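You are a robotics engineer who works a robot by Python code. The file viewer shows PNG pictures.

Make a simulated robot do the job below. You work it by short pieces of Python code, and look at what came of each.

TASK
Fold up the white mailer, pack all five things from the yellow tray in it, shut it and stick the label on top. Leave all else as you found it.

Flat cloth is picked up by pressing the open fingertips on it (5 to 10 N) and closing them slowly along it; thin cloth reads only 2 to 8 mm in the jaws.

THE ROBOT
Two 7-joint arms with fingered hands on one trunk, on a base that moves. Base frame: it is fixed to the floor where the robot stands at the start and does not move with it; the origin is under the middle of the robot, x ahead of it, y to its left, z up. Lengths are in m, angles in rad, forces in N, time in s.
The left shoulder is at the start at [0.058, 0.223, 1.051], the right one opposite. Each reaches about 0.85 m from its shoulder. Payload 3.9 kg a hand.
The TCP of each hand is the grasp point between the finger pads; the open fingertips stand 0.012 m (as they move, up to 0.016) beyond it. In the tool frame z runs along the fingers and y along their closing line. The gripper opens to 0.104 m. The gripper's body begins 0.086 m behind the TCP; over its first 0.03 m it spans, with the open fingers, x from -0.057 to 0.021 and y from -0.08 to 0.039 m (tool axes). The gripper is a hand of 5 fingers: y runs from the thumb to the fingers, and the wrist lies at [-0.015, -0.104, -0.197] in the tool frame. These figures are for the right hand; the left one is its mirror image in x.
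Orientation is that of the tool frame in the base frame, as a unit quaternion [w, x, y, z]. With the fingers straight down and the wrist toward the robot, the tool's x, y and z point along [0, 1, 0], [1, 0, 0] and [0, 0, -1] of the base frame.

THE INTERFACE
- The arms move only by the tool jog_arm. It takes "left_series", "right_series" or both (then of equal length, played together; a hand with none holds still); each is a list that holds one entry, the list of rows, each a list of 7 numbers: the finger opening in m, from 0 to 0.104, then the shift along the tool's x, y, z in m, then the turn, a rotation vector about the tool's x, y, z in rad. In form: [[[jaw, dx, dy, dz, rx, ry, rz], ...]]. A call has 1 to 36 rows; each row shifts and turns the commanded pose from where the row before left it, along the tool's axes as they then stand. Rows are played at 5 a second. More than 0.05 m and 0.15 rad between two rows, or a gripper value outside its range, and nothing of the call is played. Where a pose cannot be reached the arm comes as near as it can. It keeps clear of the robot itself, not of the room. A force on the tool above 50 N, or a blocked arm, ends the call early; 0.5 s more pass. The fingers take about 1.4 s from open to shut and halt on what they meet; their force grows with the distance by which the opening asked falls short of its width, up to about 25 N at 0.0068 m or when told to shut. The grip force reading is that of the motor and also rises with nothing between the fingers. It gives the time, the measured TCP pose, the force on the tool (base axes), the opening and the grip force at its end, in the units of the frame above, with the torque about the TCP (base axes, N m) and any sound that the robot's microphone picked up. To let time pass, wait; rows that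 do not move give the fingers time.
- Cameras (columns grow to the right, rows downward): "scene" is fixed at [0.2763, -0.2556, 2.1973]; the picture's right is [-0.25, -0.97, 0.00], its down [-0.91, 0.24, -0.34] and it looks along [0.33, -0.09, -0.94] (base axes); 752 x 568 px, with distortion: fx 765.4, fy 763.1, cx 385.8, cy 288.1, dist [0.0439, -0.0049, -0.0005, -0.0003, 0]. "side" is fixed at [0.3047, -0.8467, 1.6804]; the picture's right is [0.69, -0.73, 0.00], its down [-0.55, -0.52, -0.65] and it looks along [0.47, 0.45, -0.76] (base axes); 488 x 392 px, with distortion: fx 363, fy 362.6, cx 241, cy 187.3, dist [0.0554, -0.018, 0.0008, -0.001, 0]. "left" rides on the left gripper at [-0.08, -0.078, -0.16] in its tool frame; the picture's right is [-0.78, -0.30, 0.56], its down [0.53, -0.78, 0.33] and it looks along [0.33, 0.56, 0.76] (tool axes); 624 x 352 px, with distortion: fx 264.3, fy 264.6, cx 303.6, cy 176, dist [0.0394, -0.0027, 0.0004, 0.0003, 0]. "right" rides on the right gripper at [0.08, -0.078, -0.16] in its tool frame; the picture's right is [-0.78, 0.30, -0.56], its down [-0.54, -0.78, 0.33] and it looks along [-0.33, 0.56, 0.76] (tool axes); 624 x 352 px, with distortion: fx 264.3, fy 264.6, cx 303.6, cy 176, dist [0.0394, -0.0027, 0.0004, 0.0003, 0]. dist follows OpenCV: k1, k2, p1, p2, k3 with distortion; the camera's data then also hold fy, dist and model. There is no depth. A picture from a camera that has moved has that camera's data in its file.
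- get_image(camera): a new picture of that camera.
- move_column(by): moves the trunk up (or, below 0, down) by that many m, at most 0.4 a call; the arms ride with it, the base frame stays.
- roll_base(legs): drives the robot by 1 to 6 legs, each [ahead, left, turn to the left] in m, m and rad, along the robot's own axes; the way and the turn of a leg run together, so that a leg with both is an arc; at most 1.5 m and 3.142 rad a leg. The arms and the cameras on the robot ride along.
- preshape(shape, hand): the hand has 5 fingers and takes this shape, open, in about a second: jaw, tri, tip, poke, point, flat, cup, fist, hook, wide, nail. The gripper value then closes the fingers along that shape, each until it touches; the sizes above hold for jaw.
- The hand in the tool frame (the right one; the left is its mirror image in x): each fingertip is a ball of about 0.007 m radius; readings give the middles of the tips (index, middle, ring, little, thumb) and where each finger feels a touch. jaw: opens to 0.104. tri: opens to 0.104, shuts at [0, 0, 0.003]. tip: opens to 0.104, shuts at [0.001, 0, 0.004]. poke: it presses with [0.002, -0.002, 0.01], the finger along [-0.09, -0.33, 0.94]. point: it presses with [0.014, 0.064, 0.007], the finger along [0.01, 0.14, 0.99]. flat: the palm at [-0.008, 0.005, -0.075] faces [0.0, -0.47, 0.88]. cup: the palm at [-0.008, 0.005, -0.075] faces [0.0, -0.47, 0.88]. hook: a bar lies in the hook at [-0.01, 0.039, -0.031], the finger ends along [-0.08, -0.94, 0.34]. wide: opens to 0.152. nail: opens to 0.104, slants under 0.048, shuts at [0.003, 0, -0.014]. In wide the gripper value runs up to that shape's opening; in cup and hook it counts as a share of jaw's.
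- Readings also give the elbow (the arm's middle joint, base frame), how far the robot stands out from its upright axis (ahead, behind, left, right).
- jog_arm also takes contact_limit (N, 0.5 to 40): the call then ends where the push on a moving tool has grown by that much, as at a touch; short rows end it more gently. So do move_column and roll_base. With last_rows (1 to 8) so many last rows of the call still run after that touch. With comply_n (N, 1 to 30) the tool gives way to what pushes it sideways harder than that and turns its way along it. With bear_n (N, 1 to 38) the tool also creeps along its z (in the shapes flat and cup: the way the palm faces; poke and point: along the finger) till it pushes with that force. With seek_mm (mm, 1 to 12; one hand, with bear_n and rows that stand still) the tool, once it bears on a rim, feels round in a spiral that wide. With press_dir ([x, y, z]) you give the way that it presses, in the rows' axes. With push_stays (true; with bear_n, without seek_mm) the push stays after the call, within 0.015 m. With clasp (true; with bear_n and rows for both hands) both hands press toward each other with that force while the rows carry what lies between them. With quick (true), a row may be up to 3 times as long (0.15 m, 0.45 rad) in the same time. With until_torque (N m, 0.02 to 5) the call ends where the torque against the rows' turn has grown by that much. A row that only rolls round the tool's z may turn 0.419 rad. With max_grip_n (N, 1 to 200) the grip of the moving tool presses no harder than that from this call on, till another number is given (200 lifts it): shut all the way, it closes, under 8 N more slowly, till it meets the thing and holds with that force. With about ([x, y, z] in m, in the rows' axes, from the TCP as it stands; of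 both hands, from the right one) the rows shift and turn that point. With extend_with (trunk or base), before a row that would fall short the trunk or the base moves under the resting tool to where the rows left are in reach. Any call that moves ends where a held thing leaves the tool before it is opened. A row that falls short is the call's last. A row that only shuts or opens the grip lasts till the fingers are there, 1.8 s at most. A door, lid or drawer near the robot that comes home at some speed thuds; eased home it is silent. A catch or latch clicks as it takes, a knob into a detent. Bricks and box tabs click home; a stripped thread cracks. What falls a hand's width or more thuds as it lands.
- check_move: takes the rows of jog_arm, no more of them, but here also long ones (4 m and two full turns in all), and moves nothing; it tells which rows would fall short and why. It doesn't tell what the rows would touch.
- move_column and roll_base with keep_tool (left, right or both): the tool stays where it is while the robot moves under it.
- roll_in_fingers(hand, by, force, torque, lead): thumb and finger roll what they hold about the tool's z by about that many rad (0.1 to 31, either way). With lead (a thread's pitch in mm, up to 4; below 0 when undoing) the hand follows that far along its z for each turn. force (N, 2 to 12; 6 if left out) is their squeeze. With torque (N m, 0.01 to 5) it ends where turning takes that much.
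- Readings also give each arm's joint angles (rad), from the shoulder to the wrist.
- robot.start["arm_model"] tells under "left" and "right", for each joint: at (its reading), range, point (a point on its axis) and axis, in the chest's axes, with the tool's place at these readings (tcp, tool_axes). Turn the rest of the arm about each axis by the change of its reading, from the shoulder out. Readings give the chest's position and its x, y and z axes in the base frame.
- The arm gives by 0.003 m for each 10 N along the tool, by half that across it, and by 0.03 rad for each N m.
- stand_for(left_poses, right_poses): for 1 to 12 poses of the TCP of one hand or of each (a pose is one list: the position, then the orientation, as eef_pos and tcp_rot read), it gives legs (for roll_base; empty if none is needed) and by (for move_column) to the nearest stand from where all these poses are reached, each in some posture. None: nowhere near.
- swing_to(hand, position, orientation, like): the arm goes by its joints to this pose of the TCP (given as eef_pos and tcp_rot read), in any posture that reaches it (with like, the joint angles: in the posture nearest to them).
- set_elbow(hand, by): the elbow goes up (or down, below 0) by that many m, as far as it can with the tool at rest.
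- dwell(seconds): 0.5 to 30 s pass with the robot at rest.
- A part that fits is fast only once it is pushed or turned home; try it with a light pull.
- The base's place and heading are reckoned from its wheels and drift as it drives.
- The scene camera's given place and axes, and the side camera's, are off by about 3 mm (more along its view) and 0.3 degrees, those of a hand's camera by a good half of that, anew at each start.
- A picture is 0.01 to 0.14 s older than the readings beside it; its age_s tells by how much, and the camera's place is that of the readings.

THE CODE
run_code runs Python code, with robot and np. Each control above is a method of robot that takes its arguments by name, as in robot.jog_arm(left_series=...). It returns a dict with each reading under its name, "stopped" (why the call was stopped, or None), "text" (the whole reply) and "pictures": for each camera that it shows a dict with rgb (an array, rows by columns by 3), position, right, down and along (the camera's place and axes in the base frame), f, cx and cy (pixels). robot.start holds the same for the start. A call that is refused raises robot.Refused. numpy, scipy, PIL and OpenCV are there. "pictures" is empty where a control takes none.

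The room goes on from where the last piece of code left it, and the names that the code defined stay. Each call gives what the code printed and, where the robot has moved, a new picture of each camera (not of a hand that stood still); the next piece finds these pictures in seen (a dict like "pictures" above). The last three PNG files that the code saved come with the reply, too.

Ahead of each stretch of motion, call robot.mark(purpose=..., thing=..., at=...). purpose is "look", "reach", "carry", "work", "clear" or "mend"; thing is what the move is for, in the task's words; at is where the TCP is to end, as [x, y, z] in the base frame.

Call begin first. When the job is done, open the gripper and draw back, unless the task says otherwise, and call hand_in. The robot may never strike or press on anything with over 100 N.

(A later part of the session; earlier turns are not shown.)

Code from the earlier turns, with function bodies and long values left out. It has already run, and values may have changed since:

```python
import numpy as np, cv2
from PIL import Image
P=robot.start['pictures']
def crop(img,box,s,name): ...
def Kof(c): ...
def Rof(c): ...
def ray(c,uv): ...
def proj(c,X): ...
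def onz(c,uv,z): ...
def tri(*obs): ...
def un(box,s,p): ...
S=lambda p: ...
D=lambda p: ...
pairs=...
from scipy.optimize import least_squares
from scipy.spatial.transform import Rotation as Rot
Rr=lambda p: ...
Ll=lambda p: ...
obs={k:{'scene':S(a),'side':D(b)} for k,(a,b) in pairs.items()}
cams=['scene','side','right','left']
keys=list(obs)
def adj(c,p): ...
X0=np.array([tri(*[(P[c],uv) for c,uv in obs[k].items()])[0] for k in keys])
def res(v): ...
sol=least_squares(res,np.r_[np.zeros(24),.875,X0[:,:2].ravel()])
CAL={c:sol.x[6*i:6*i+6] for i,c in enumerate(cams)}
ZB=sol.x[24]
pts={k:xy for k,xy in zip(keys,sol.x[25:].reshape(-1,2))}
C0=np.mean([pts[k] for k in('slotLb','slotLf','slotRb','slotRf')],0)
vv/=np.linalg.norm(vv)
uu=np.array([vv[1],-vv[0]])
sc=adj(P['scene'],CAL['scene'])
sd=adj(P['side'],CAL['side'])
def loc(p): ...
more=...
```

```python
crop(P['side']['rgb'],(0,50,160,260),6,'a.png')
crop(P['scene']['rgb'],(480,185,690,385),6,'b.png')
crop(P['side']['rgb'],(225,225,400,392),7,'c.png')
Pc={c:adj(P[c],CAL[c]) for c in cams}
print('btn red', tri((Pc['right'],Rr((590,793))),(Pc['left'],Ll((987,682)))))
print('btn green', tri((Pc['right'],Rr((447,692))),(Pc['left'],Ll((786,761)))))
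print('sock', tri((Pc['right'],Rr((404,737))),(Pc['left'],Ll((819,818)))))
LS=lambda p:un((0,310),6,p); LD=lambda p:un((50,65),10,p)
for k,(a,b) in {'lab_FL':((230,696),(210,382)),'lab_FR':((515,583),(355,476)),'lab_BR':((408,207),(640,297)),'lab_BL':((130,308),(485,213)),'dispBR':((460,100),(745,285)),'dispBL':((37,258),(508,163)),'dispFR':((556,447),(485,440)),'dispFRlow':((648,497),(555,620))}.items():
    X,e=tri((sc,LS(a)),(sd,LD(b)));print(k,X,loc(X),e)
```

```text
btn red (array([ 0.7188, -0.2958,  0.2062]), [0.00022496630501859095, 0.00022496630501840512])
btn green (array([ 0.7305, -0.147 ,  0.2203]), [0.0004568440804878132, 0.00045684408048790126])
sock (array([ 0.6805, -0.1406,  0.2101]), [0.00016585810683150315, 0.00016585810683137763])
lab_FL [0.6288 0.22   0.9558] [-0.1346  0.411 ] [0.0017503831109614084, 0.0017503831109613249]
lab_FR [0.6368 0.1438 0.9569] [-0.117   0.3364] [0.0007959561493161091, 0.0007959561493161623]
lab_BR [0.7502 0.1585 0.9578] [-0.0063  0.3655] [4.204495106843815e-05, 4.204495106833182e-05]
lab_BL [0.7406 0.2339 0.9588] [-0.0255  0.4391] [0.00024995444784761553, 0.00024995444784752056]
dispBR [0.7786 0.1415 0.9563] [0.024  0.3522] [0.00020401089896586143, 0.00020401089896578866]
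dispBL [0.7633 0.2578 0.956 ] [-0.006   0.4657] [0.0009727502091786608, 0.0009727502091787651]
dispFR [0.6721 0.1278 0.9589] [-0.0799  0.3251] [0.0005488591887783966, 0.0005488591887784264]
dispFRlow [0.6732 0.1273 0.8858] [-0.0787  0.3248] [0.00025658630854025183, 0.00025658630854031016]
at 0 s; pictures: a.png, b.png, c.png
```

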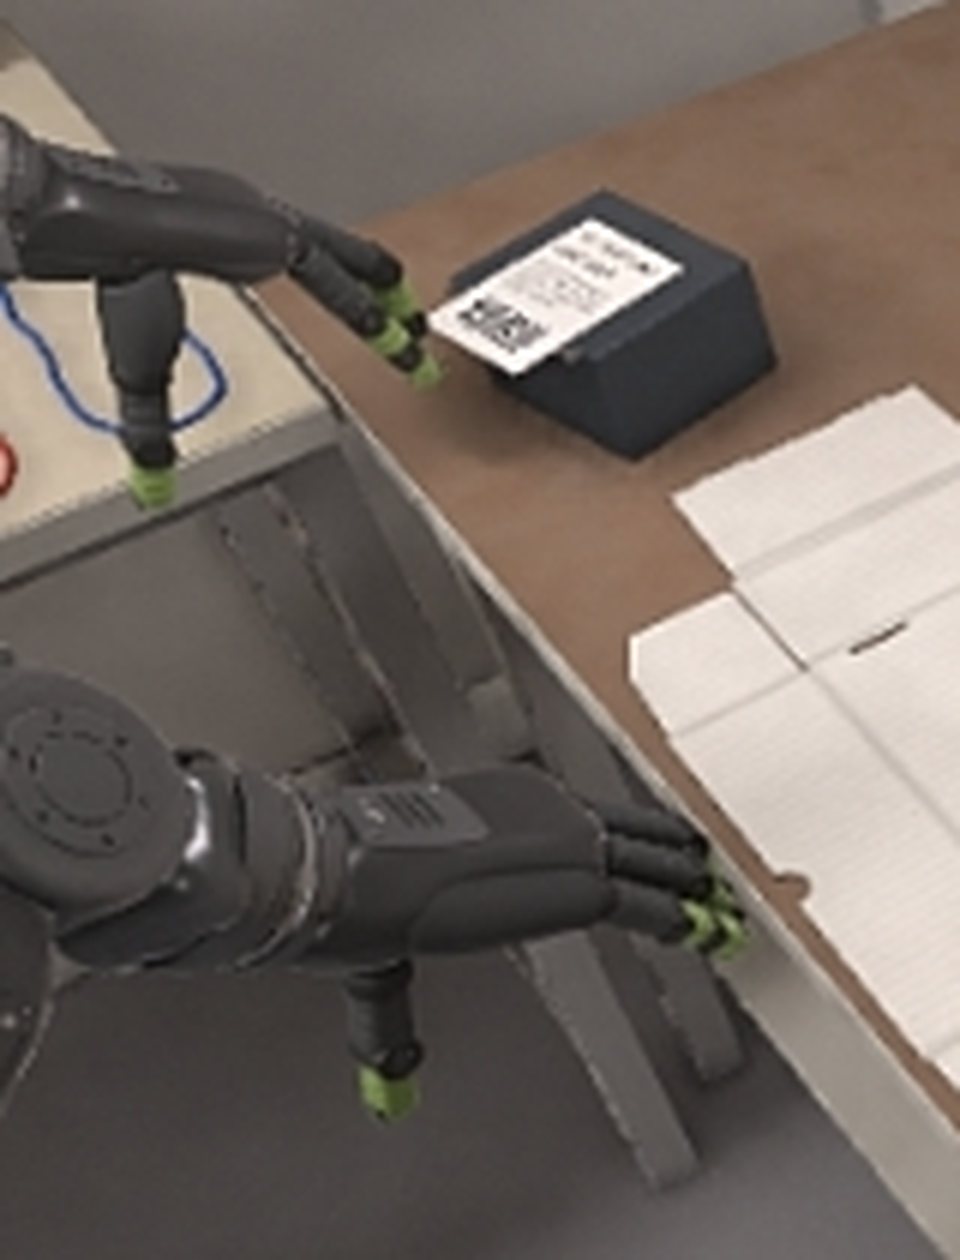

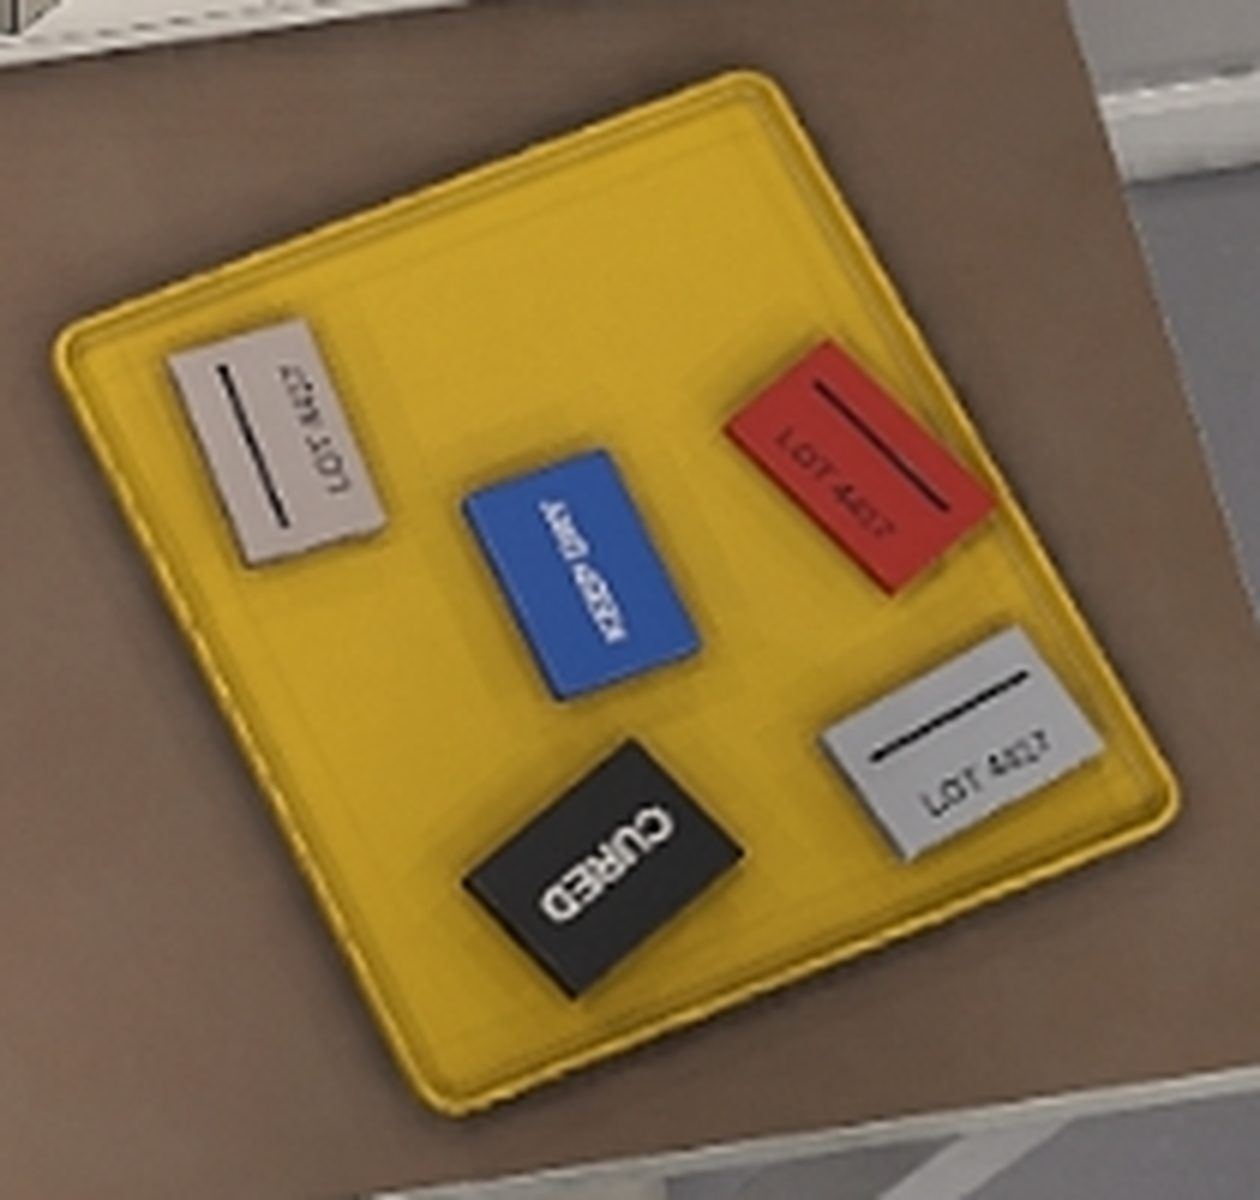

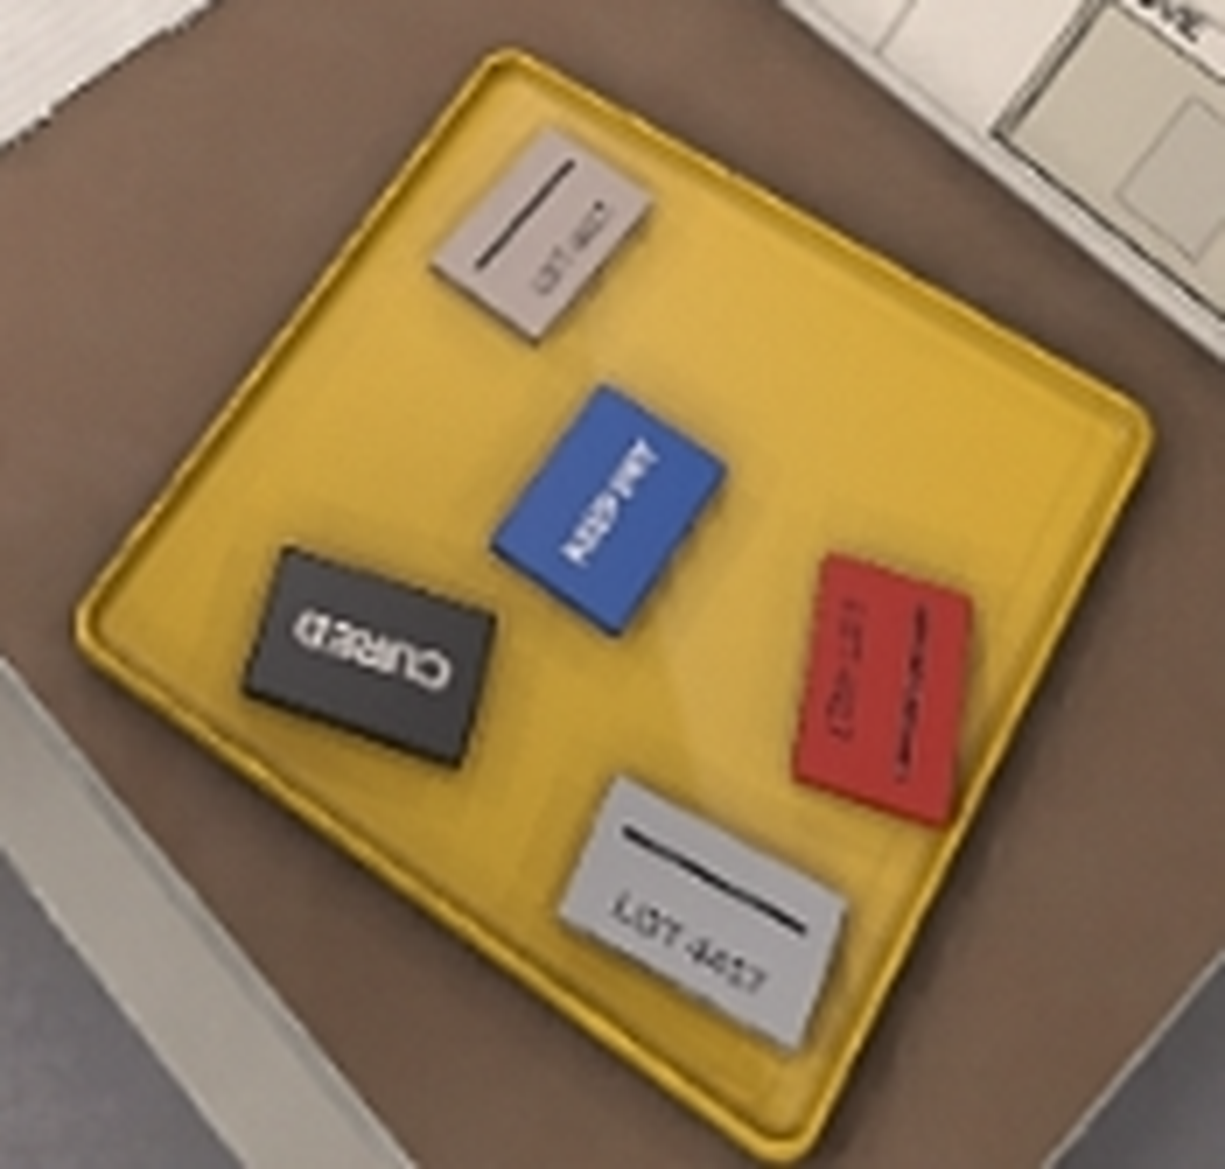

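```python
from PIL import ImageDraw
def q2R(q): return Rot.from_quat([q[1],q[2],q[3],q[0]]).as_matrix()
def R2q(R):
    x,y,z,w=Rot.from_matrix(R).as_quat(); return [float(w),float(x),float(y),float(z)]
st=robot.start
AM=st['arm_model']
for h in('left','right'):
    p=np.array(AM[h]['point']);print(h,np.linalg.norm(np.diff(p,axis=0),axis=1))
    Rt=np.array(AM[h]['tool_axes']).T
    print('pts in tool',(p-AM[h]['tcp'])@Rt, np.array(AM[h]['axis'][6])@Rt)
def tool2base(r,h,p): return np.array(r[h+'_eef_pos'])+np.atleast_2d(p)@q2R(r[h+'_tcp_rot']).T
def overlay(c,box,s,name,segs=[],dots=[]):
    im=Image.fromarray(c['rgb']).crop(box); im=im.resize((int(im.width*s),int(im.height*s)),Image.LANCZOS); d=ImageDraw.Draw(im)
    f=lambda X:[((u+.5-box[0])*s-.5,(v+.5-box[1])*s-.5) for u,v in proj(c,X)]
    for sg in segs:
        col='red'
        if isinstance(sg,tuple): sg,col=sg
        d.line(f(sg),fill=col,width=1)
    for X in dots:
        (u,v),=f(X); d.ellipse((u-3,v-3,u+3,v+3),fill='cyan')
    im.save(name)
segs=[]
for z in(-0.2,-0.15,-0.1,-0.05,0):
    segs.append((tool2base(st,'right',[[-.058,-.15,z],[-.058,.1,z]]),'red'))
for y in(-.15,-.1,-.05,0,.05,.1):
    segs.append((tool2base(st,'right',[[-.058,y,-.2],[-.058,y,0]]),'yellow'))
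dots=list(tool2base(st,'right',st['right_fingertips']))+list(tool2base(st,'right',[[-.015,-.104,-.197]]))
overlay(Pc['side'],(0,140,150,260),8,'a.png',segs,dots)
segs=[]
for x in(-.05,0,.05,.1): segs.append((tool2base(st,'right',[[x,-.15,-.1],[x,.1,-.1]]),'red'))
for y in(-.15,-.1,-.05,0,.05,.1): segs.append((tool2base(st,'right',[[-.05,y,-.1],[.1,y,-.1]]),'yellow'))
overlay(Pc['scene'],(290,400,480,568),6,'b.png',segs,dots+list(tool2base(st,'right',[[.08,-.078,-.16]])))
crop(P['right']['rgb'],(230,110,450,345),5,'c.png')
print('base edge',onz(sd,(101,350),0.2),onz(sd,(101,350),0.1))
print('shelf',onz(Pc['right'],(0,107),.2),onz(Pc['right'],(310,318),.2),onz(Pc['left'],(624,178),.2),onz(Pc['left'],(360,271),.2))
```

```text
left [0.0695 0.0983 0.2301 0.0988 0.2057 0.055 ]
pts in tool [[ 0.1238 -0.4438  0.0195]
 [ 0.1933 -0.4437  0.0195]
 [ 0.2201 -0.3498  0.0082]
 [ 0.2662 -0.1274 -0.0293]
 [ 0.1878 -0.1068 -0.0858]
 [ 0.015  -0.1045 -0.1973]
 [ 0.015  -0.0714 -0.1534]] [-0.     -0.6017 -0.7987]
right [0.0695 0.0983 0.2302 0.0988 0.2056 0.055 ]
pts in tool [[ 0.1263 -0.3594 -0.0218]
 [ 0.0568 -0.3594 -0.0218]
 [-0.0268 -0.3561 -0.0733]
 [-0.2171 -0.3301 -0.2003]
 [-0.1597 -0.2502 -0.2077]
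 [-0.015  -0.1045 -0.1972]
 [-0.0149 -0.0714 -0.1533]] [-0.      0.6018  0.7987]
base edge [ 0.2506 -0.1533  0.2   ] [ 0.2471 -0.1065  0.1   ]
shelf [0.663 0.299 0.2  ] [ 0.499  -0.8796  0.2   ] [ 0.58   -0.4583  0.2   ] [0.6488 0.3228 0.2   ]
at 0 s; pictures: a.png, b.png, c.png
```

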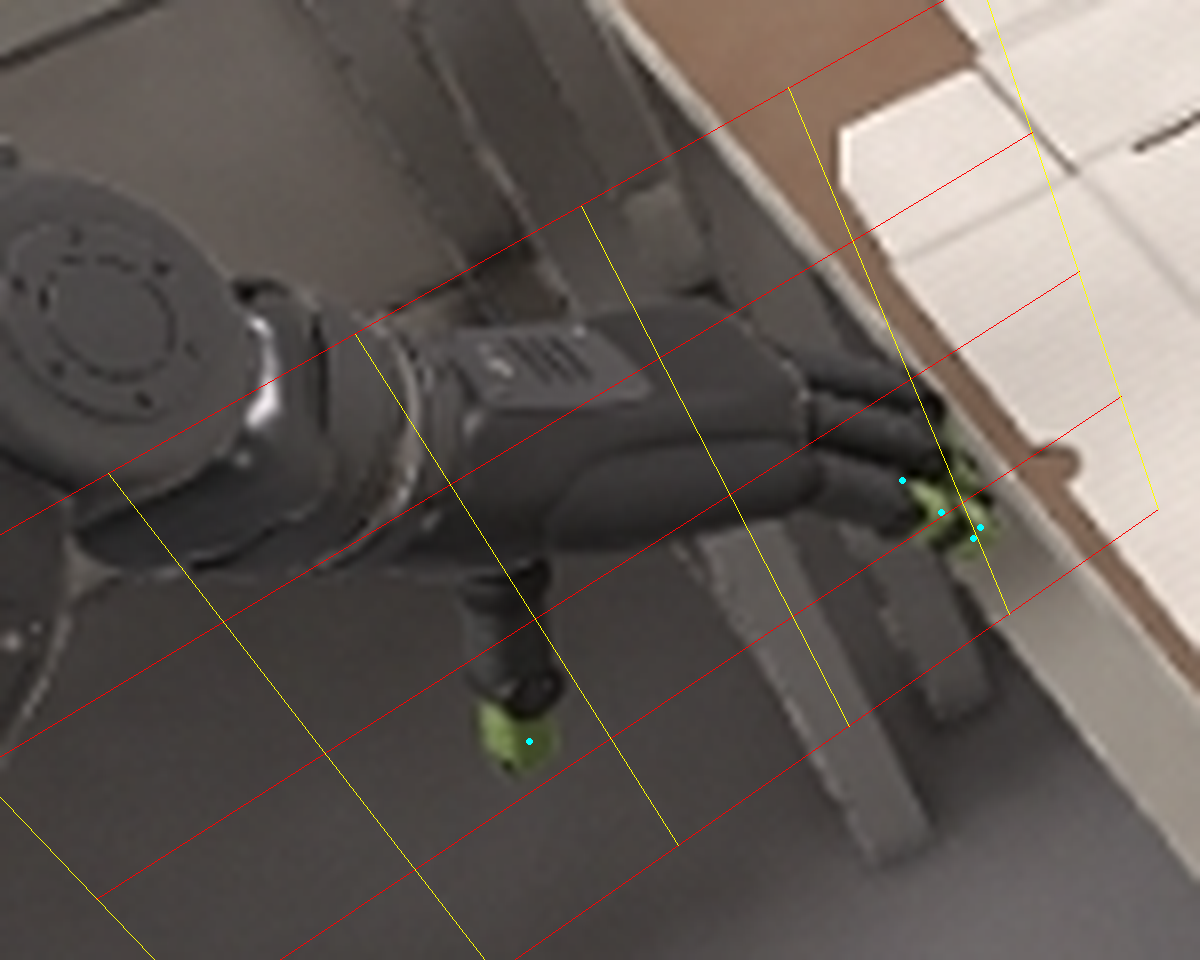

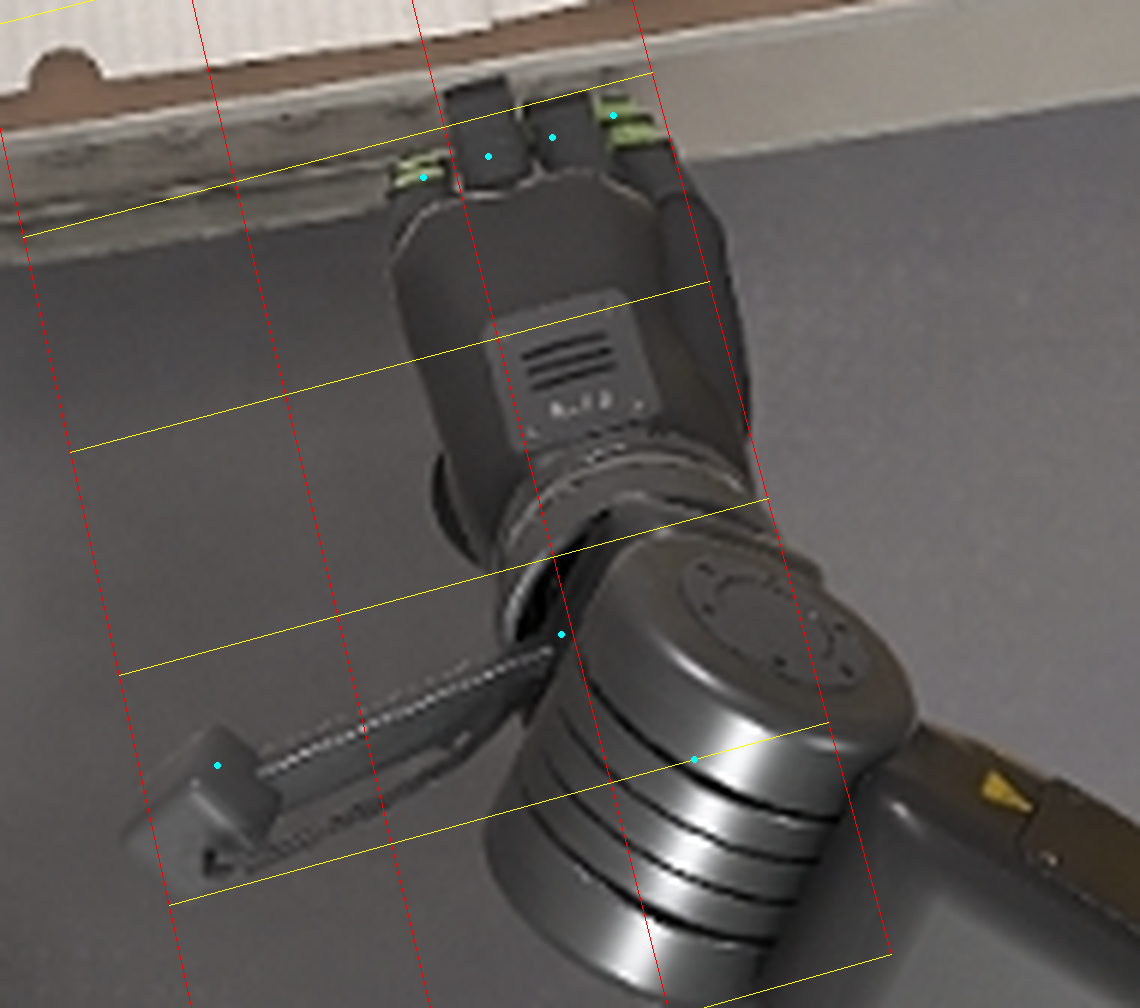

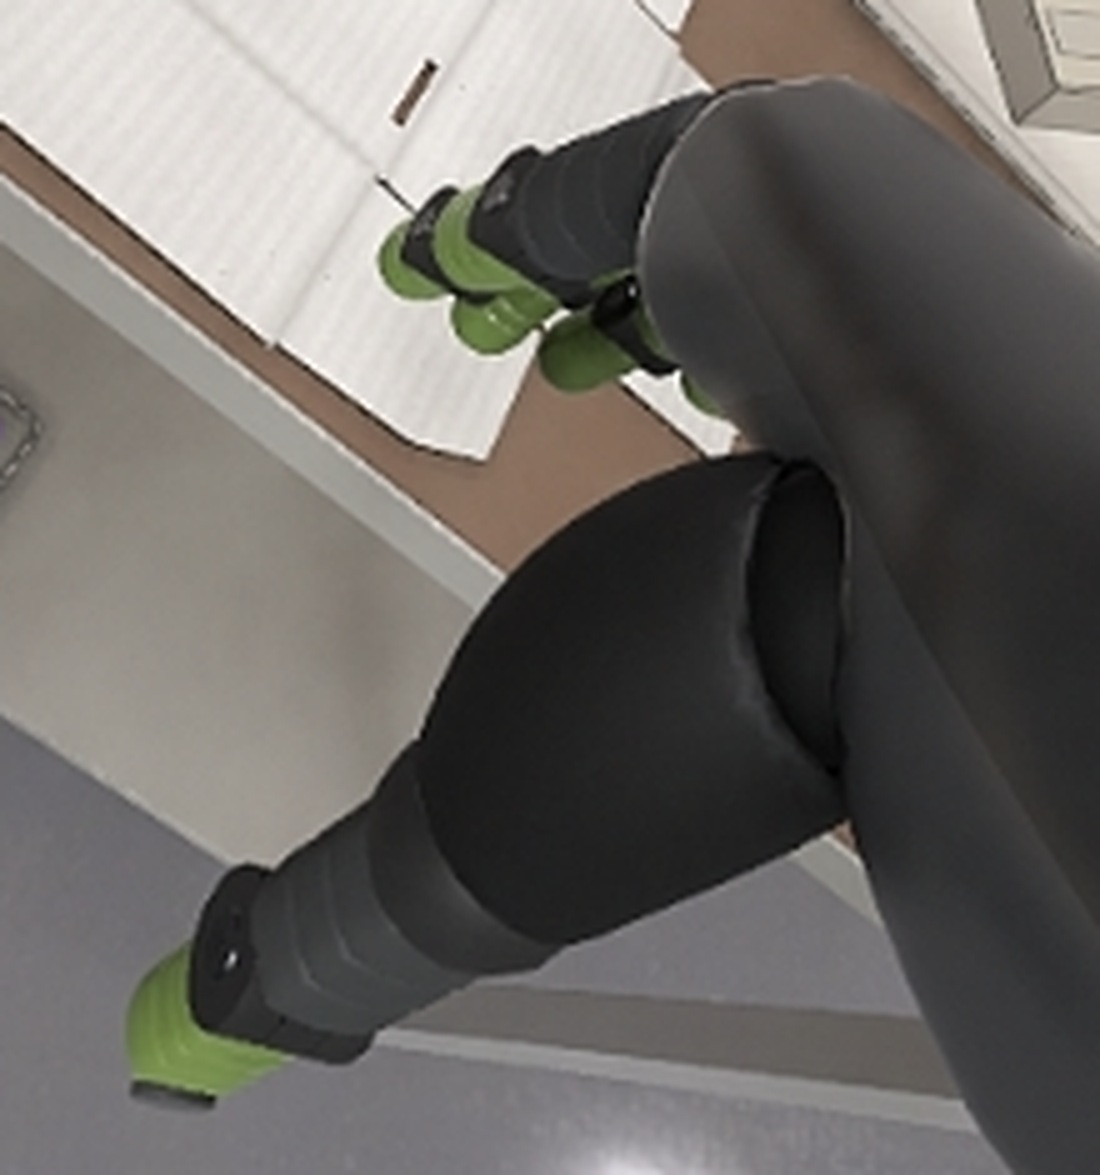

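```python
def rv(ax,a):
    ax=np.asarray(ax,float);x,y,z=ax/np.linalg.norm(ax);c,s=np.cos(a),np.sin(a);C=1-c
    return np.array([[c+x*x*C,x*y*C-z*s,x*z*C+y*s],[y*x*C+z*s,c+y*y*C,y*z*C-x*s],[z*x*C-y*s,z*y*C+x*s,c+z*z*C]])
def orth(R):
    U,_,V=np.linalg.svd(R);return U@V
ARM={h:dict(q0=np.array(AM[h]['at']),lim=np.array(AM[h]['range']),p=np.array(AM[h]['point']),a=np.array(AM[h]['axis']),t=np.array(AM[h]['tcp']),R=orth(np.array(AM[h]['tool_axes']).T)) for h in('left','right')}
def fk(h,q,chest):
    A=ARM[h];R=chest[1].copy();t=chest[0].copy();ps=[];ax=[]
    for i in range(7):
        ps.append(R@A['p'][i]+t);ax.append(R@A['a'][i])
        Ri=rv(A['a'][i],q[i]-A['q0'][i]);t=t+R@(A['p'][i]-Ri@A['p'][i]);R=R@Ri
    return R@A['t']+t,R@A['R'],np.array(ps),np.array(ax)
def chest_of(r): return (np.array(r['chest position']),orth(np.array(r['chest axes']).T))
def ik(h,p,R,chest,q,it=60,center=0.05):
    q=np.array(q,float);lim=ARM[h]['lim'];mid=lim.mean(1);hw=(lim[:,1]-lim[:,0])/2
    for k in range(it):
        t,Rt,ps,ax=fk(h,q,chest)
        e=np.r_[p-t,.3*Rot.from_matrix(R@Rt.T).as_rotvec()]
        J=np.vstack([np.cross(ax,t-ps).T,.3*ax.T])
        Ji=J.T@np.linalg.inv(J@J.T+1e-4*np.eye(6))
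        dq=Ji@e
        if k<it-12: dq+=(np.eye(7)-Ji@J)@(-center*4*((q-mid)/hw)**3)
        m=np.abs(dq).max()
        if m>.3:dq*=.3/m
        q=np.clip(q+dq,lim[:,0],lim[:,1])
    t,Rt,ps,ax=fk(h,q,chest)
    return q,np.linalg.norm(p-t),np.linalg.norm(Rot.from_matrix(R@Rt.T).as_rotvec()),np.min(np.minimum(q-lim[:,0],lim[:,1]-q)),ps
for h in('left','right'):
    t,R,ps,_=fk(h,st[h+'_joint angles'],chest_of(st));print(t,st[h+'_eef_pos'],ps[3],st[h+'_elbow'])
ZT=ZB-0.003
BOX=dict(c=np.array([C0[0],C0[1],ZT]),yaw=np.arctan2(uu[1],uu[0]))
def BR(): return rv([0,0,1],BOX['yaw'])
def W(p): return BOX['c']+np.asarray(p,float)@BR().T
def Bx(p): return (np.asarray(p,float)-BOX['c'])@BR()
RD=np.array([[0,1,0],[1,0,0],[0,0,-1.]]).T
def ori(yaw=0,tilt=0,roll=0):
    # box-frame orientation: yaw of tool y from +u (deg), tilt>0 lifts the fingers and leads with the thumb, roll about the heading
    return rv([0,0,1],np.radians(yaw))@rv([1,0,0],np.radians(roll))@rv([0,1,0],-np.radians(tilt))@RD
TH=np.array([0,-.059,.002]);TN=np.array([0,-.028,-.005])
keyp={'front scoop R':('right',[-.165,-.06,.007],ori(20,20),TN),'front scoop R jaw':('right',[-.165,-.06,.007],ori(20,45),TH),
'hold L':('left',[0.02,.05,.01],ori(-90),np.zeros(3)),'hold R straddle':('right',[-.08,-.05,.01],ori(0),np.zeros(3)),
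'lid scoop':('left',[.22,.18,.007],ori(-50,20),TN),'lid scoop2':('left',[.25,.19,.007],ori(-90,20),TN),'lid up':('left',[.02,.17,.13],ori(-90,70),TN),
'sideL':('left',[.05,.295,.007],ori(-90,20),TN),'sideL pinch':('left',[0,.122,.025],ori(-90),np.zeros(3)),'sideR':('right',[0,-.295,.007],ori(90,20),TN),'sideR pinch':('right',[0,-.122,.025],ori(90),np.zeros(3)),
'tray far':('right',[0.08,-.62,.01],ori(-30),np.zeros(3)),'tray near':('right',[-.07,-.5,.01],ori(30),np.zeros(3)),'label':('left',[-.115,.375,.075],ori(0,75),np.zeros(3))}
def chest_for(d,v0,dz):
    c,R=chest_of(st);b=W([-d,v0,0]);return (np.array([b[0],b[1],0])+BR()@(c+[0,0,dz]),BR()@R)
seeds={'left':[[.6,.8,-.3,1.5,-1,-.8,0],[1.0,1.2,-.5,1.5,-1.5,-1,-1],st['left_joint angles']],'right':[[.6,.8,.3,1.5,1,-.8,0],st['right_joint angles']]}
for d,dz in((.52,0),(.52,.15),(.47,.15)):
    print('---',d,dz)
    for k,(h,p,R,off) in keyp.items():
        Rw=BR()@R;pw=W(p)-Rw@off
        rs=[ik(h,pw,Rw,chest_for(d,0,dz),s) for s in seeds[h]]
        r=max(rs,key=lambda r:r[3]-50*r[1]-5*r[2]);print(f'{k:18s}',np.round(r[0],2),'err %.3f %.3f margin %.2f'%r[1:4],'elbow',np.round(Bx(r[4][3]),2))
```

```text
[0.5018 0.0306 1.0689] [0.5023, 0.0283, 1.0696] [0.374  0.2966 1.0978] [0.3756, 0.2968, 1.0987]
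[ 0.4171 -0.2795  1.027 ] [0.4182, -0.2809, 1.0284] [ 0.0872 -0.4966  1.2275] [0.0847, -0.4965, 1.2301]
--- 0.52 0
front scoop R      [ 1.33  0.62 -1.23  2.51  0.47 -1.77  1.3 ] err 0.039 0.119 margin 0.00 elbow [-0.2  -0.4   0.06]
front scoop R jaw  [ 0.39  0.28 -0.72  2.51 -0.26 -1.42  0.46] err 0.090 0.230 margin 0.00 elbow [-0.38 -0.3  -0.14]
hold L             [ 1.51  0.47 -1.07  1.42  1.71 -1.42 -0.68] err 0.000 0.000 margin 0.59 elbow [-0.17  0.36  0.11]
hold R straddle    [ 1.85  0.52 -1.54  2.2   1.06 -1.65  1.66] err 0.000 0.000 margin 0.31 elbow [-0.17 -0.37  0.2 ]
lid scoop          [ 1.45  0.27 -0.48  0.66  1.29 -1.16 -0.86] err 0.000 0.000 margin 0.62 elbow [-0.15  0.3   0.09]
lid scoop2         [ 1.73  0.16 -0.72  0.03  1.68 -1.65 -1.64] err 0.094 0.057 margin 0.00 elbow [-0.14  0.26  0.18]
lid up             [ 0.99  0.33  0.05  1.32  2.13 -1.53 -0.96] err 0.000 0.000 margin 0.48 elbow [-0.22  0.33 -0.03]
sideL              [ 1.31  0.73 -0.65  1.04  1.95 -1.7  -1.27] err 0.000 0.000 margin 0.30 elbow [-0.23  0.43  0.08]
sideL pinch        [ 1.5   0.67 -1.04  1.54  1.8  -1.47 -0.72] err 0.000 0.000 margin 0.54 elbow [-0.2   0.41  0.12]
sideR              [ 1.16  0.87 -0.58  1.33  2.03 -1.63 -1.16] err 0.000 0.000 margin 0.37 elbow [-0.27 -0.47  0.06]
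sideR pinch        [ 1.5   0.67 -1.03  1.54  1.8  -1.47 -0.72] err 0.000 0.000 margin 0.53 elbow [-0.2  -0.41  0.11]
tray far           [ 1.32  1.03 -0.61  1.    0.86 -1.31  0.28] err 0.000 0.000 margin 0.70 elbow [-0.29 -0.5   0.11]
tray near          [ 0.19  1.4   0.29  1.62  1.72 -1.32 -0.51] err 0.000 0.000 margin 0.69 elbow [-0.44 -0.55  0.12]
label              [-0.46  0.46  0.61  2.44 -0.04 -0.01  0.78] err 0.000 0.000 margin 0.07 elbow [-0.62  0.38 -0.08]
--- 0.52 0.15
front scoop R      [ 0.19  0.39 -0.74  2.44 -0.18 -1.31  0.53] err 0.000 0.000 margin 0.07 elbow [-0.44 -0.33  0.01]
front scoop R jaw  [-0.15  0.31 -0.59  2.42 -0.5  -0.64  0.53] err 0.000 0.000 margin 0.09 elbow [-0.54 -0.31  0.01]
hold L             [ 1.22  0.45 -1.06  1.37  1.53 -1.26 -0.85] err 0.000 0.000 margin 0.74 elbow [-0.19  0.35  0.18]
hold R straddle    [ 0.78  0.35 -0.96  2.14  0.17 -1.83  1.03] err 0.000 0.000 margin 0.18 elbow [-0.27 -0.32  0.07]
lid scoop          [ 1.35  0.15 -0.26  0.3   1.24 -0.99 -1.29] err 0.000 0.000 margin 0.26 elbow [-0.15  0.27  0.21]
lid scoop2         [ 1.48  0.17 -0.66  0.12  1.67 -1.42 -1.79] err 0.089 0.139 margin 0.08 elbow [-0.14  0.27  0.25]
lid up             [ 0.81  0.31  0.03  1.12  2.13 -1.66 -1.32] err 0.000 0.000 margin 0.35 elbow [-0.26  0.32  0.08]
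sideL              [ 1.08  0.62 -0.57  0.87  1.81 -1.63 -1.56] err 0.000 0.000 margin 0.38 elbow [-0.24  0.41  0.16]
sideL pinch        [ 1.19  0.65 -1.02  1.51  1.62 -1.3  -0.89] err 0.000 0.000 margin 0.70 elbow [-0.23  0.41  0.18]
sideR              [ 0.89  0.75 -0.51  1.19  1.88 -1.56 -1.45] err 0.000 0.000 margin 0.45 elbow [-0.29 -0.44  0.14]
sideR pinch        [ 1.17  0.64 -0.99  1.51  1.6  -1.32 -0.89] err 0.000 0.000 margin 0.69 elbow [-0.23 -0.41  0.18]
tray far           [ 0.95  0.89 -0.32  0.93  0.7  -1.07  0.24] err 0.000 0.000 margin 0.90 elbow [-0.3  -0.47  0.18]
tray near          [ 0.08  1.17  0.18  1.57  1.55 -1.13 -0.67] err 0.000 0.000 margin 0.88 elbow [-0.45 -0.53  0.19]
label              [-0.39  0.16  0.47  2.06 -0.33  0.47  0.77] err 0.000 0.000 margin 0.46 elbow [-0.62  0.29  0.03]
--- 0.47 0.15
front scoop R      [ 0.    0.37 -0.77  2.51 -0.33 -1.29  0.49] err 0.016 0.038 margin 0.00 elbow [-0.45 -0.33  0.01]
front scoop R jaw  [-0.38  0.26 -0.58  2.5  -0.59 -0.52  0.46] err 0.000 0.000 margin 0.01 elbow [-0.56 -0.3   0.04]
hold L             [ 1.17  0.55 -1.1   1.61  1.51 -1.21 -0.71] err 0.000 0.000 margin 0.79 elbow [-0.16  0.38  0.17]
hold R straddle    [ 0.5   0.2  -0.81  2.29 -0.1  -1.93  0.79] err 0.000 0.000 margin 0.08 elbow [-0.29 -0.27  0.02]
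lid scoop          [ 1.1   0.4  -0.61  0.93  1.43 -0.93 -0.9 ] err 0.000 0.000 margin 0.80 elbow [-0.16  0.34  0.15]
lid scoop2         [ 1.39  0.25 -0.73  0.33  1.74 -1.52 -1.68] err 0.069 0.033 margin 0.30 elbow [-0.11  0.29  0.22]
lid up             [ 0.63  0.34  0.06  1.39  2.18 -1.59 -1.24] err 0.000 0.000 margin 0.41 elbow [-0.26  0.33  0.05]
sideL              [ 0.9   0.77 -0.54  1.19  1.9  -1.54 -1.45] err 0.000 0.000 margin 0.46 elbow [-0.24  0.44  0.15]
sideL pinch        [ 1.14  0.76 -1.04  1.74  1.6  -1.25 -0.78] err 0.000 0.000 margin 0.76 elbow [-0.2   0.44  0.18]
sideR              [ 0.7   0.87 -0.43  1.44  1.93 -1.5  -1.38] err 0.000 0.000 margin 0.51 elbow [-0.29 -0.47  0.14]
sideR pinch        [ 1.11  0.75 -1.    1.74  1.59 -1.27 -0.78] err 0.000 0.000 margin 0.74 elbow [-0.2  -0.43  0.18]
tray far           [ 0.7   1.05 -0.26  1.19  0.81 -1.08  0.36] err 0.000 0.000 margin 0.93 elbow [-0.31 -0.5   0.18]
tray near          [-0.17  1.04  0.51  1.71  1.48 -1.24 -0.68] err 0.000 0.000 margin 0.77 elbow [-0.45 -0.51  0.16]
label              [-0.53  0.1   0.54  2.11 -0.3   0.58  0.78] err 0.000 0.000 margin 0.40 elbow [-0.61  0.27  0.06]
at 0 s; pictures: none, as the robot has not moved
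```

```python
def show(r,hs=('left','right')):
    print('t',r['clock'],'stopped:',r['stopped'])
    for h in hs:
        print(h,'box',Bx(r[h+'_eef_pos']),'F',np.round(np.array(r[h+'_contact_force'])@BR(),1),'w',r[h+'_gripper_width'],'g',r[h+'_gripper_force'],'q',np.round(r[h+'_joint angles'],2))
    for l in r['text'].split('\n'):
        if not any(l.startswith(k) for k in('clock','left_eef','right_eef','left_tcp','right_tcp','left_contact_force:','right_contact_force:','left_wrist','right_wrist','left_gripper','right_gripper','left_shape','right_shape','left_fingertips','right_fingertips','left_joint','right_joint','left_elbow','right_elbow','trunk travel','robot x','stands out','chest')): print('  |',l)
robot.mark(purpose='reach',thing='white mailer',at=[0.70,-0.15,0.95])
r=robot.move_column(by=0.13); print(r['text'])
```

```text
clock: 2.2
left_eef_pos: [0.5034, 0.0281, 1.1974]
left_tcp_rot: [0.0, 0.707, 0.708, 0.002]
left_contact_force: [-0.3, 1.4, 0.3]
left_wrist_torque: [-0.02, -0.01, 0.0]
left_gripper_width: 0.1034
left_gripper_force: 0.0
left_shape: jaw
left_fingertips: [[-0.0063, 0.0577, 0.0033], [0.0109, 0.0593, 0.004], [0.0276, 0.0599, -0.0001], [0.0434, 0.0577, -0.0193], [-0.0002, -0.0589, 0.0019]]
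left_joint angles: [1.618, 0.209, -0.906, 1.606, 0.902, -2.009, 1.028]
left_elbow: [0.3431, 0.2752, 1.2073]
right_eef_pos: [0.4179, -0.2813, 1.1563]
right_tcp_rot: [-0.003, 0.707, 0.707, 0.0]
right_contact_force: [-0.6, -0.8, 0.9]
right_wrist_torque: [0.0, -0.03, -0.01]
right_gripper_width: 0.1033
right_gripper_force: 0.2
right_shape: jaw
right_fingertips: [[0.0059, 0.0576, 0.0032], [-0.0114, 0.0586, 0.0041], [-0.0283, 0.0586, 0.0008], [-0.0434, 0.0566, -0.0199], [0.0005, -0.0594, 0.0022]]
right_joint angles: [-0.141, 2.248, 0.431, 2.108, 1.758, -0.932, 0.887]
right_elbow: [0.0729, -0.4737, 1.3947]
trunk travel left (down, up): [-0.305, 0.086]
robot x, y, heading: [-0.002, -0.0011, 0.001]
stands out: [0.579, 0.364, 0.347, 0.556]
chest position: [-0.0206, -0.0013, 1.1901]
chest axes: [[0.9995, 0.0001, -0.0301], [0.0, 1.0, 0.0014], [0.0301, -0.0014, 0.9995]]
at 2 s; pictures: scene, right, left, side
```

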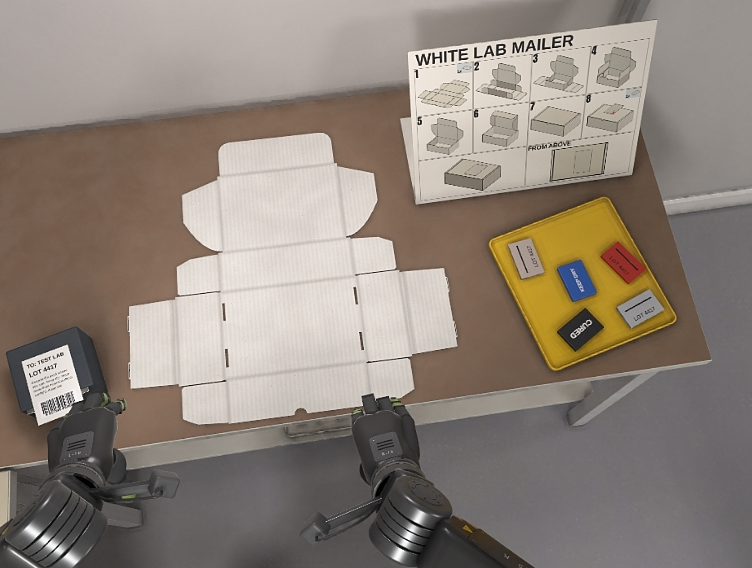

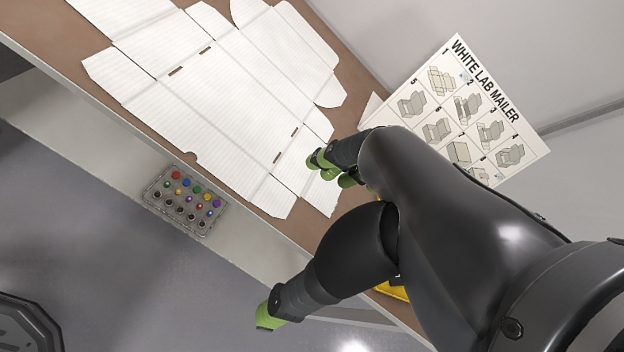

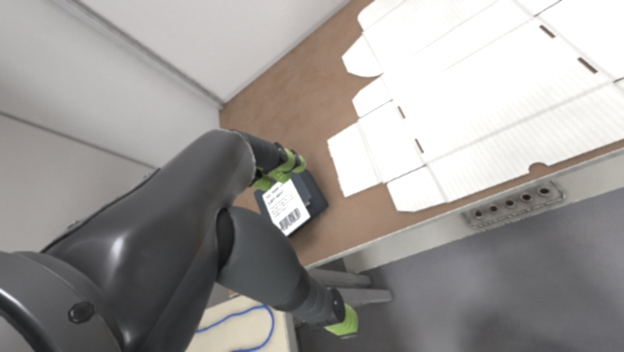

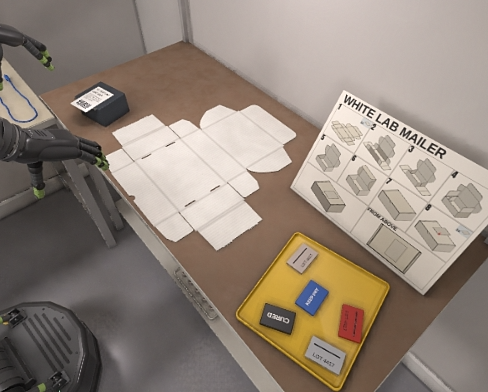

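```python
P1=dict(seen)
tg=W([-.50,-.045,0])[:2]; x,y,hd=r['robot x, y, heading']; phi=BOX['yaw']-hd
dl=rv([0,0,1],-(hd+phi/2))[:2,:2]@(tg-[x,y])
print(tg,dl,phi)
r=robot.roll_base(legs=[[float(dl[0]),float(dl[1]),float(phi)]]); print(r['text'])
```

```text
[ 0.2082 -0.1857] [ 0.2215 -0.1709] -0.12895489165553584
clock: 4.9
left_eef_pos: [0.7098, -0.2268, 1.1997]
left_tcp_rot: [0.0, 0.753, 0.658, -0.001]
left_contact_force: [0.3, -0.1, 0.3]
left_wrist_torque: [-0.04, -0.01, 0.01]
left_gripper_width: 0.1038
left_gripper_force: 0.1
left_shape: jaw
left_fingertips: [[-0.0063, 0.0577, 0.0033], [0.0109, 0.0593, 0.004], [0.0276, 0.0599, -0.0001], [0.0434, 0.0577, -0.0193], [-0.0002, -0.0589, 0.0019]]
left_joint angles: [1.62, 0.209, -0.902, 1.604, 0.906, -2.009, 1.028]
left_elbow: [0.5854, 0.0378, 1.2089]
right_eef_pos: [0.5858, -0.5225, 1.1584]
right_tcp_rot: [-0.001, 0.752, 0.659, 0.0]
right_contact_force: [-0.4, -0.3, -0.3]
right_wrist_torque: [0.0, 0.01, 0.03]
right_gripper_width: 0.1033
right_gripper_force: 0.1
right_shape: jaw
right_fingertips: [[0.0059, 0.0576, 0.0032], [-0.0114, 0.0586, 0.0041], [-0.0283, 0.0586, 0.0008], [-0.0434, 0.0566, -0.0199], [0.0005, -0.0594, 0.0022]]
right_joint angles: [-0.138, 2.248, 0.431, 2.108, 1.758, -0.934, 0.888]
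right_elbow: [0.2155, -0.6673, 1.3949]
trunk travel left (down, up): [-0.305, 0.087]
robot x, y, heading: [0.2105, -0.1908, -0.136]
stands out: [0.578, 0.365, 0.347, 0.555]
chest position: [0.1888, -0.1873, 1.1908]
chest axes: [[0.9906, -0.1334, -0.0294], [0.1335, 0.991, 0.0011], [0.029, -0.005, 0.9996]]
at 5 s; pictures: scene, right, left, side
```

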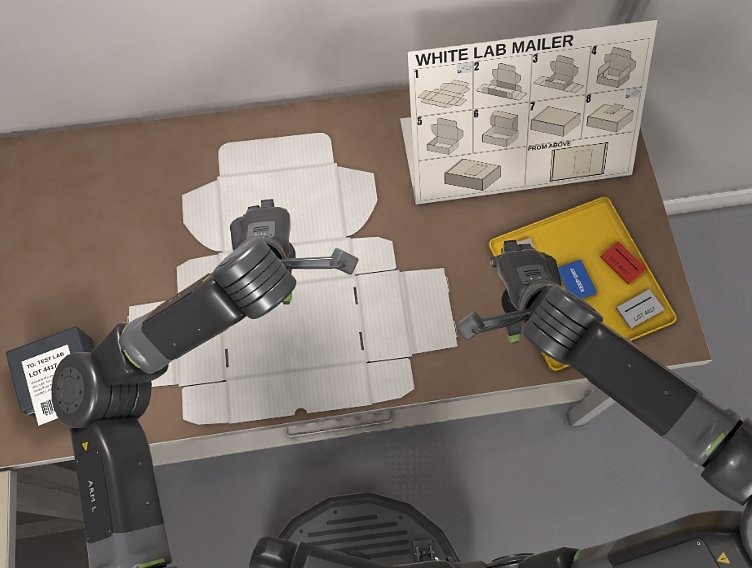

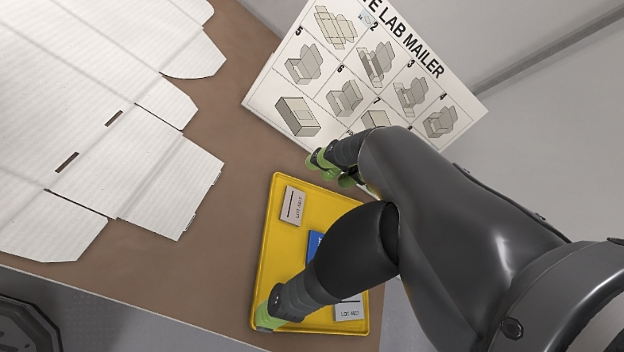

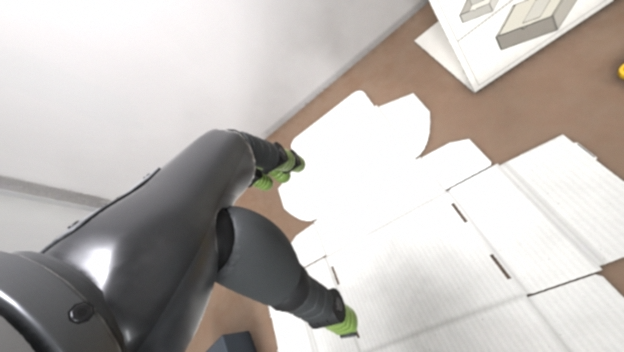

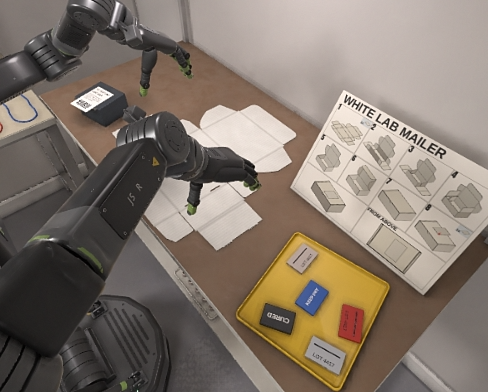

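```python
P2=dict(seen)
TK=0.0025
HU=.083;HV=.1255
def mir(p,s): return [(a,b*s) for a,b in p]
PAN={}  # name: parent, hinge point (u,v), outward dir, outline
PAN['base']=(None,None,None,[(-HU,-HV),(HU,-HV),(HU,HV),(-HU,HV)])
PAN['front']=('base',(-HU,0),(-1,0),[(-HU,-.1225),(-.1595,-.1225),(-.1595,.1225),(-HU,.1225)])
PAN['back']=('base',(HU,0),(1,0),[(HU,-.1225),(.160,-.1225),(.160,.1225),(HU,.1225)])
PAN['lid']=('back',(.160,0),(1,0),[(.160,-.115),(.319,-.115),(.319,.115),(.160,.115)])
PAN['tuck']=('lid',(.319,0),(1,0),[(.319,-.110),(.372,-.110),(.386,-.104),(.391,-.09),(.391,.09),(.386,.104),(.372,.110),(.319,.110)])
for n,s in(('L',1),('R',-1)):
    PAN['earF'+n]=('front',(0,.1225*s),(0,s),mir([(-.0865,.1225),(-.0865,.1995),(-.1413,.1995),(-.154,.1737),(-.157,.1225)],s))
    PAN['earB'+n]=('back',(0,.1225*s),(0,s),mir([(.0865,.1225),(.0865,.1995),(.1418,.1995),(.154,.1737),(.157,.1225)],s))
    PAN['out'+n]=('base',(0,HV*s),(0,s),mir([(-HU,HV),(-HU,.204),(HU,.204),(HU,HV)],s))
    PAN['strip'+n]=('out'+n,(0,.204*s),(0,s),mir([(-.0785,.204),(-.0785,.2102),(.0785,.2102),(.0785,.204)],s))
    PAN['in'+n]=('strip'+n,(0,.2102*s),(0,s),mir([(-.0785,.2102),(-.076,.2865),(-.058,.2865),(-.058,.2905),(-.028,.2905),(-.028,.2865),(.028,.2865),(.028,.2905),(.058,.2905),(.058,.2865),(.076,.2865),(.0785,.2102)],s))
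    PAN['dust'+n]=('lid',(0,.115*s),(0,s),mir([(.163,.115),(.167,.131),(.181,.149),(.202,.167),(.2295,.1835),(.2883,.1835),(.313,.115)],s))
def panT(n,A):
    par,hp,d,_=PAN[n]
    if par is None: return np.eye(3),np.zeros(3)
    R0,t0=panT(par,A);h=np.array([*hp,TK/2]);ax=np.cross([*d,0],[0,0,1]);R=rv(ax,np.radians(A.get(n,0)))
    return R0@R,t0+R0@(h-R@h)
def pp(n,A,uvw):
    R,t=panT(n,A);return np.asarray(uvw,float)@R.T+t
def poly(n,A,w=TK): return pp(n,A,[(a,b,w) for a,b in PAN[n][3]])
def dens(p,n=4):
    p=np.vstack([p,p[:1]]);return np.vstack([np.linspace(a,b,n,endpoint=False) for a,b in zip(p[:-1],p[1:])]+[p[:1]])
def boxsegs(A,names=None,col='red'):
    sg=[(W(dens(poly(n,A))),col) for n in (names or PAN)]
    for su in(1,-1):
        for sv in(1,-1): sg.append((W([[su*.0265,sv*.119,TK],[su*.060,sv*.119,TK]]),'blue'))
    return sg
HC={h:None for h in('left','right')}
def cam(n,src=None):
    c=(src or seen)[n]
    if n in('scene','side'): return adj(c,CAL[n])
    if HC[n] is None: return c
    R=Rof(c).T;p=HC[n];return adj(c,np.r_[R@p[:3],R@p[3:]])
overlay(cam('right'),(0,0,312,280),4,'a.png',boxsegs({}))
overlay(cam('left'),(260,60,624,352),4,'b.png',boxsegs({}))
overlay(cam('scene',P1),(115,120,475,440),4,'c.png',boxsegs({}))
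```

```text
at 5 s; pictures: a.png, b.png, c.png
```

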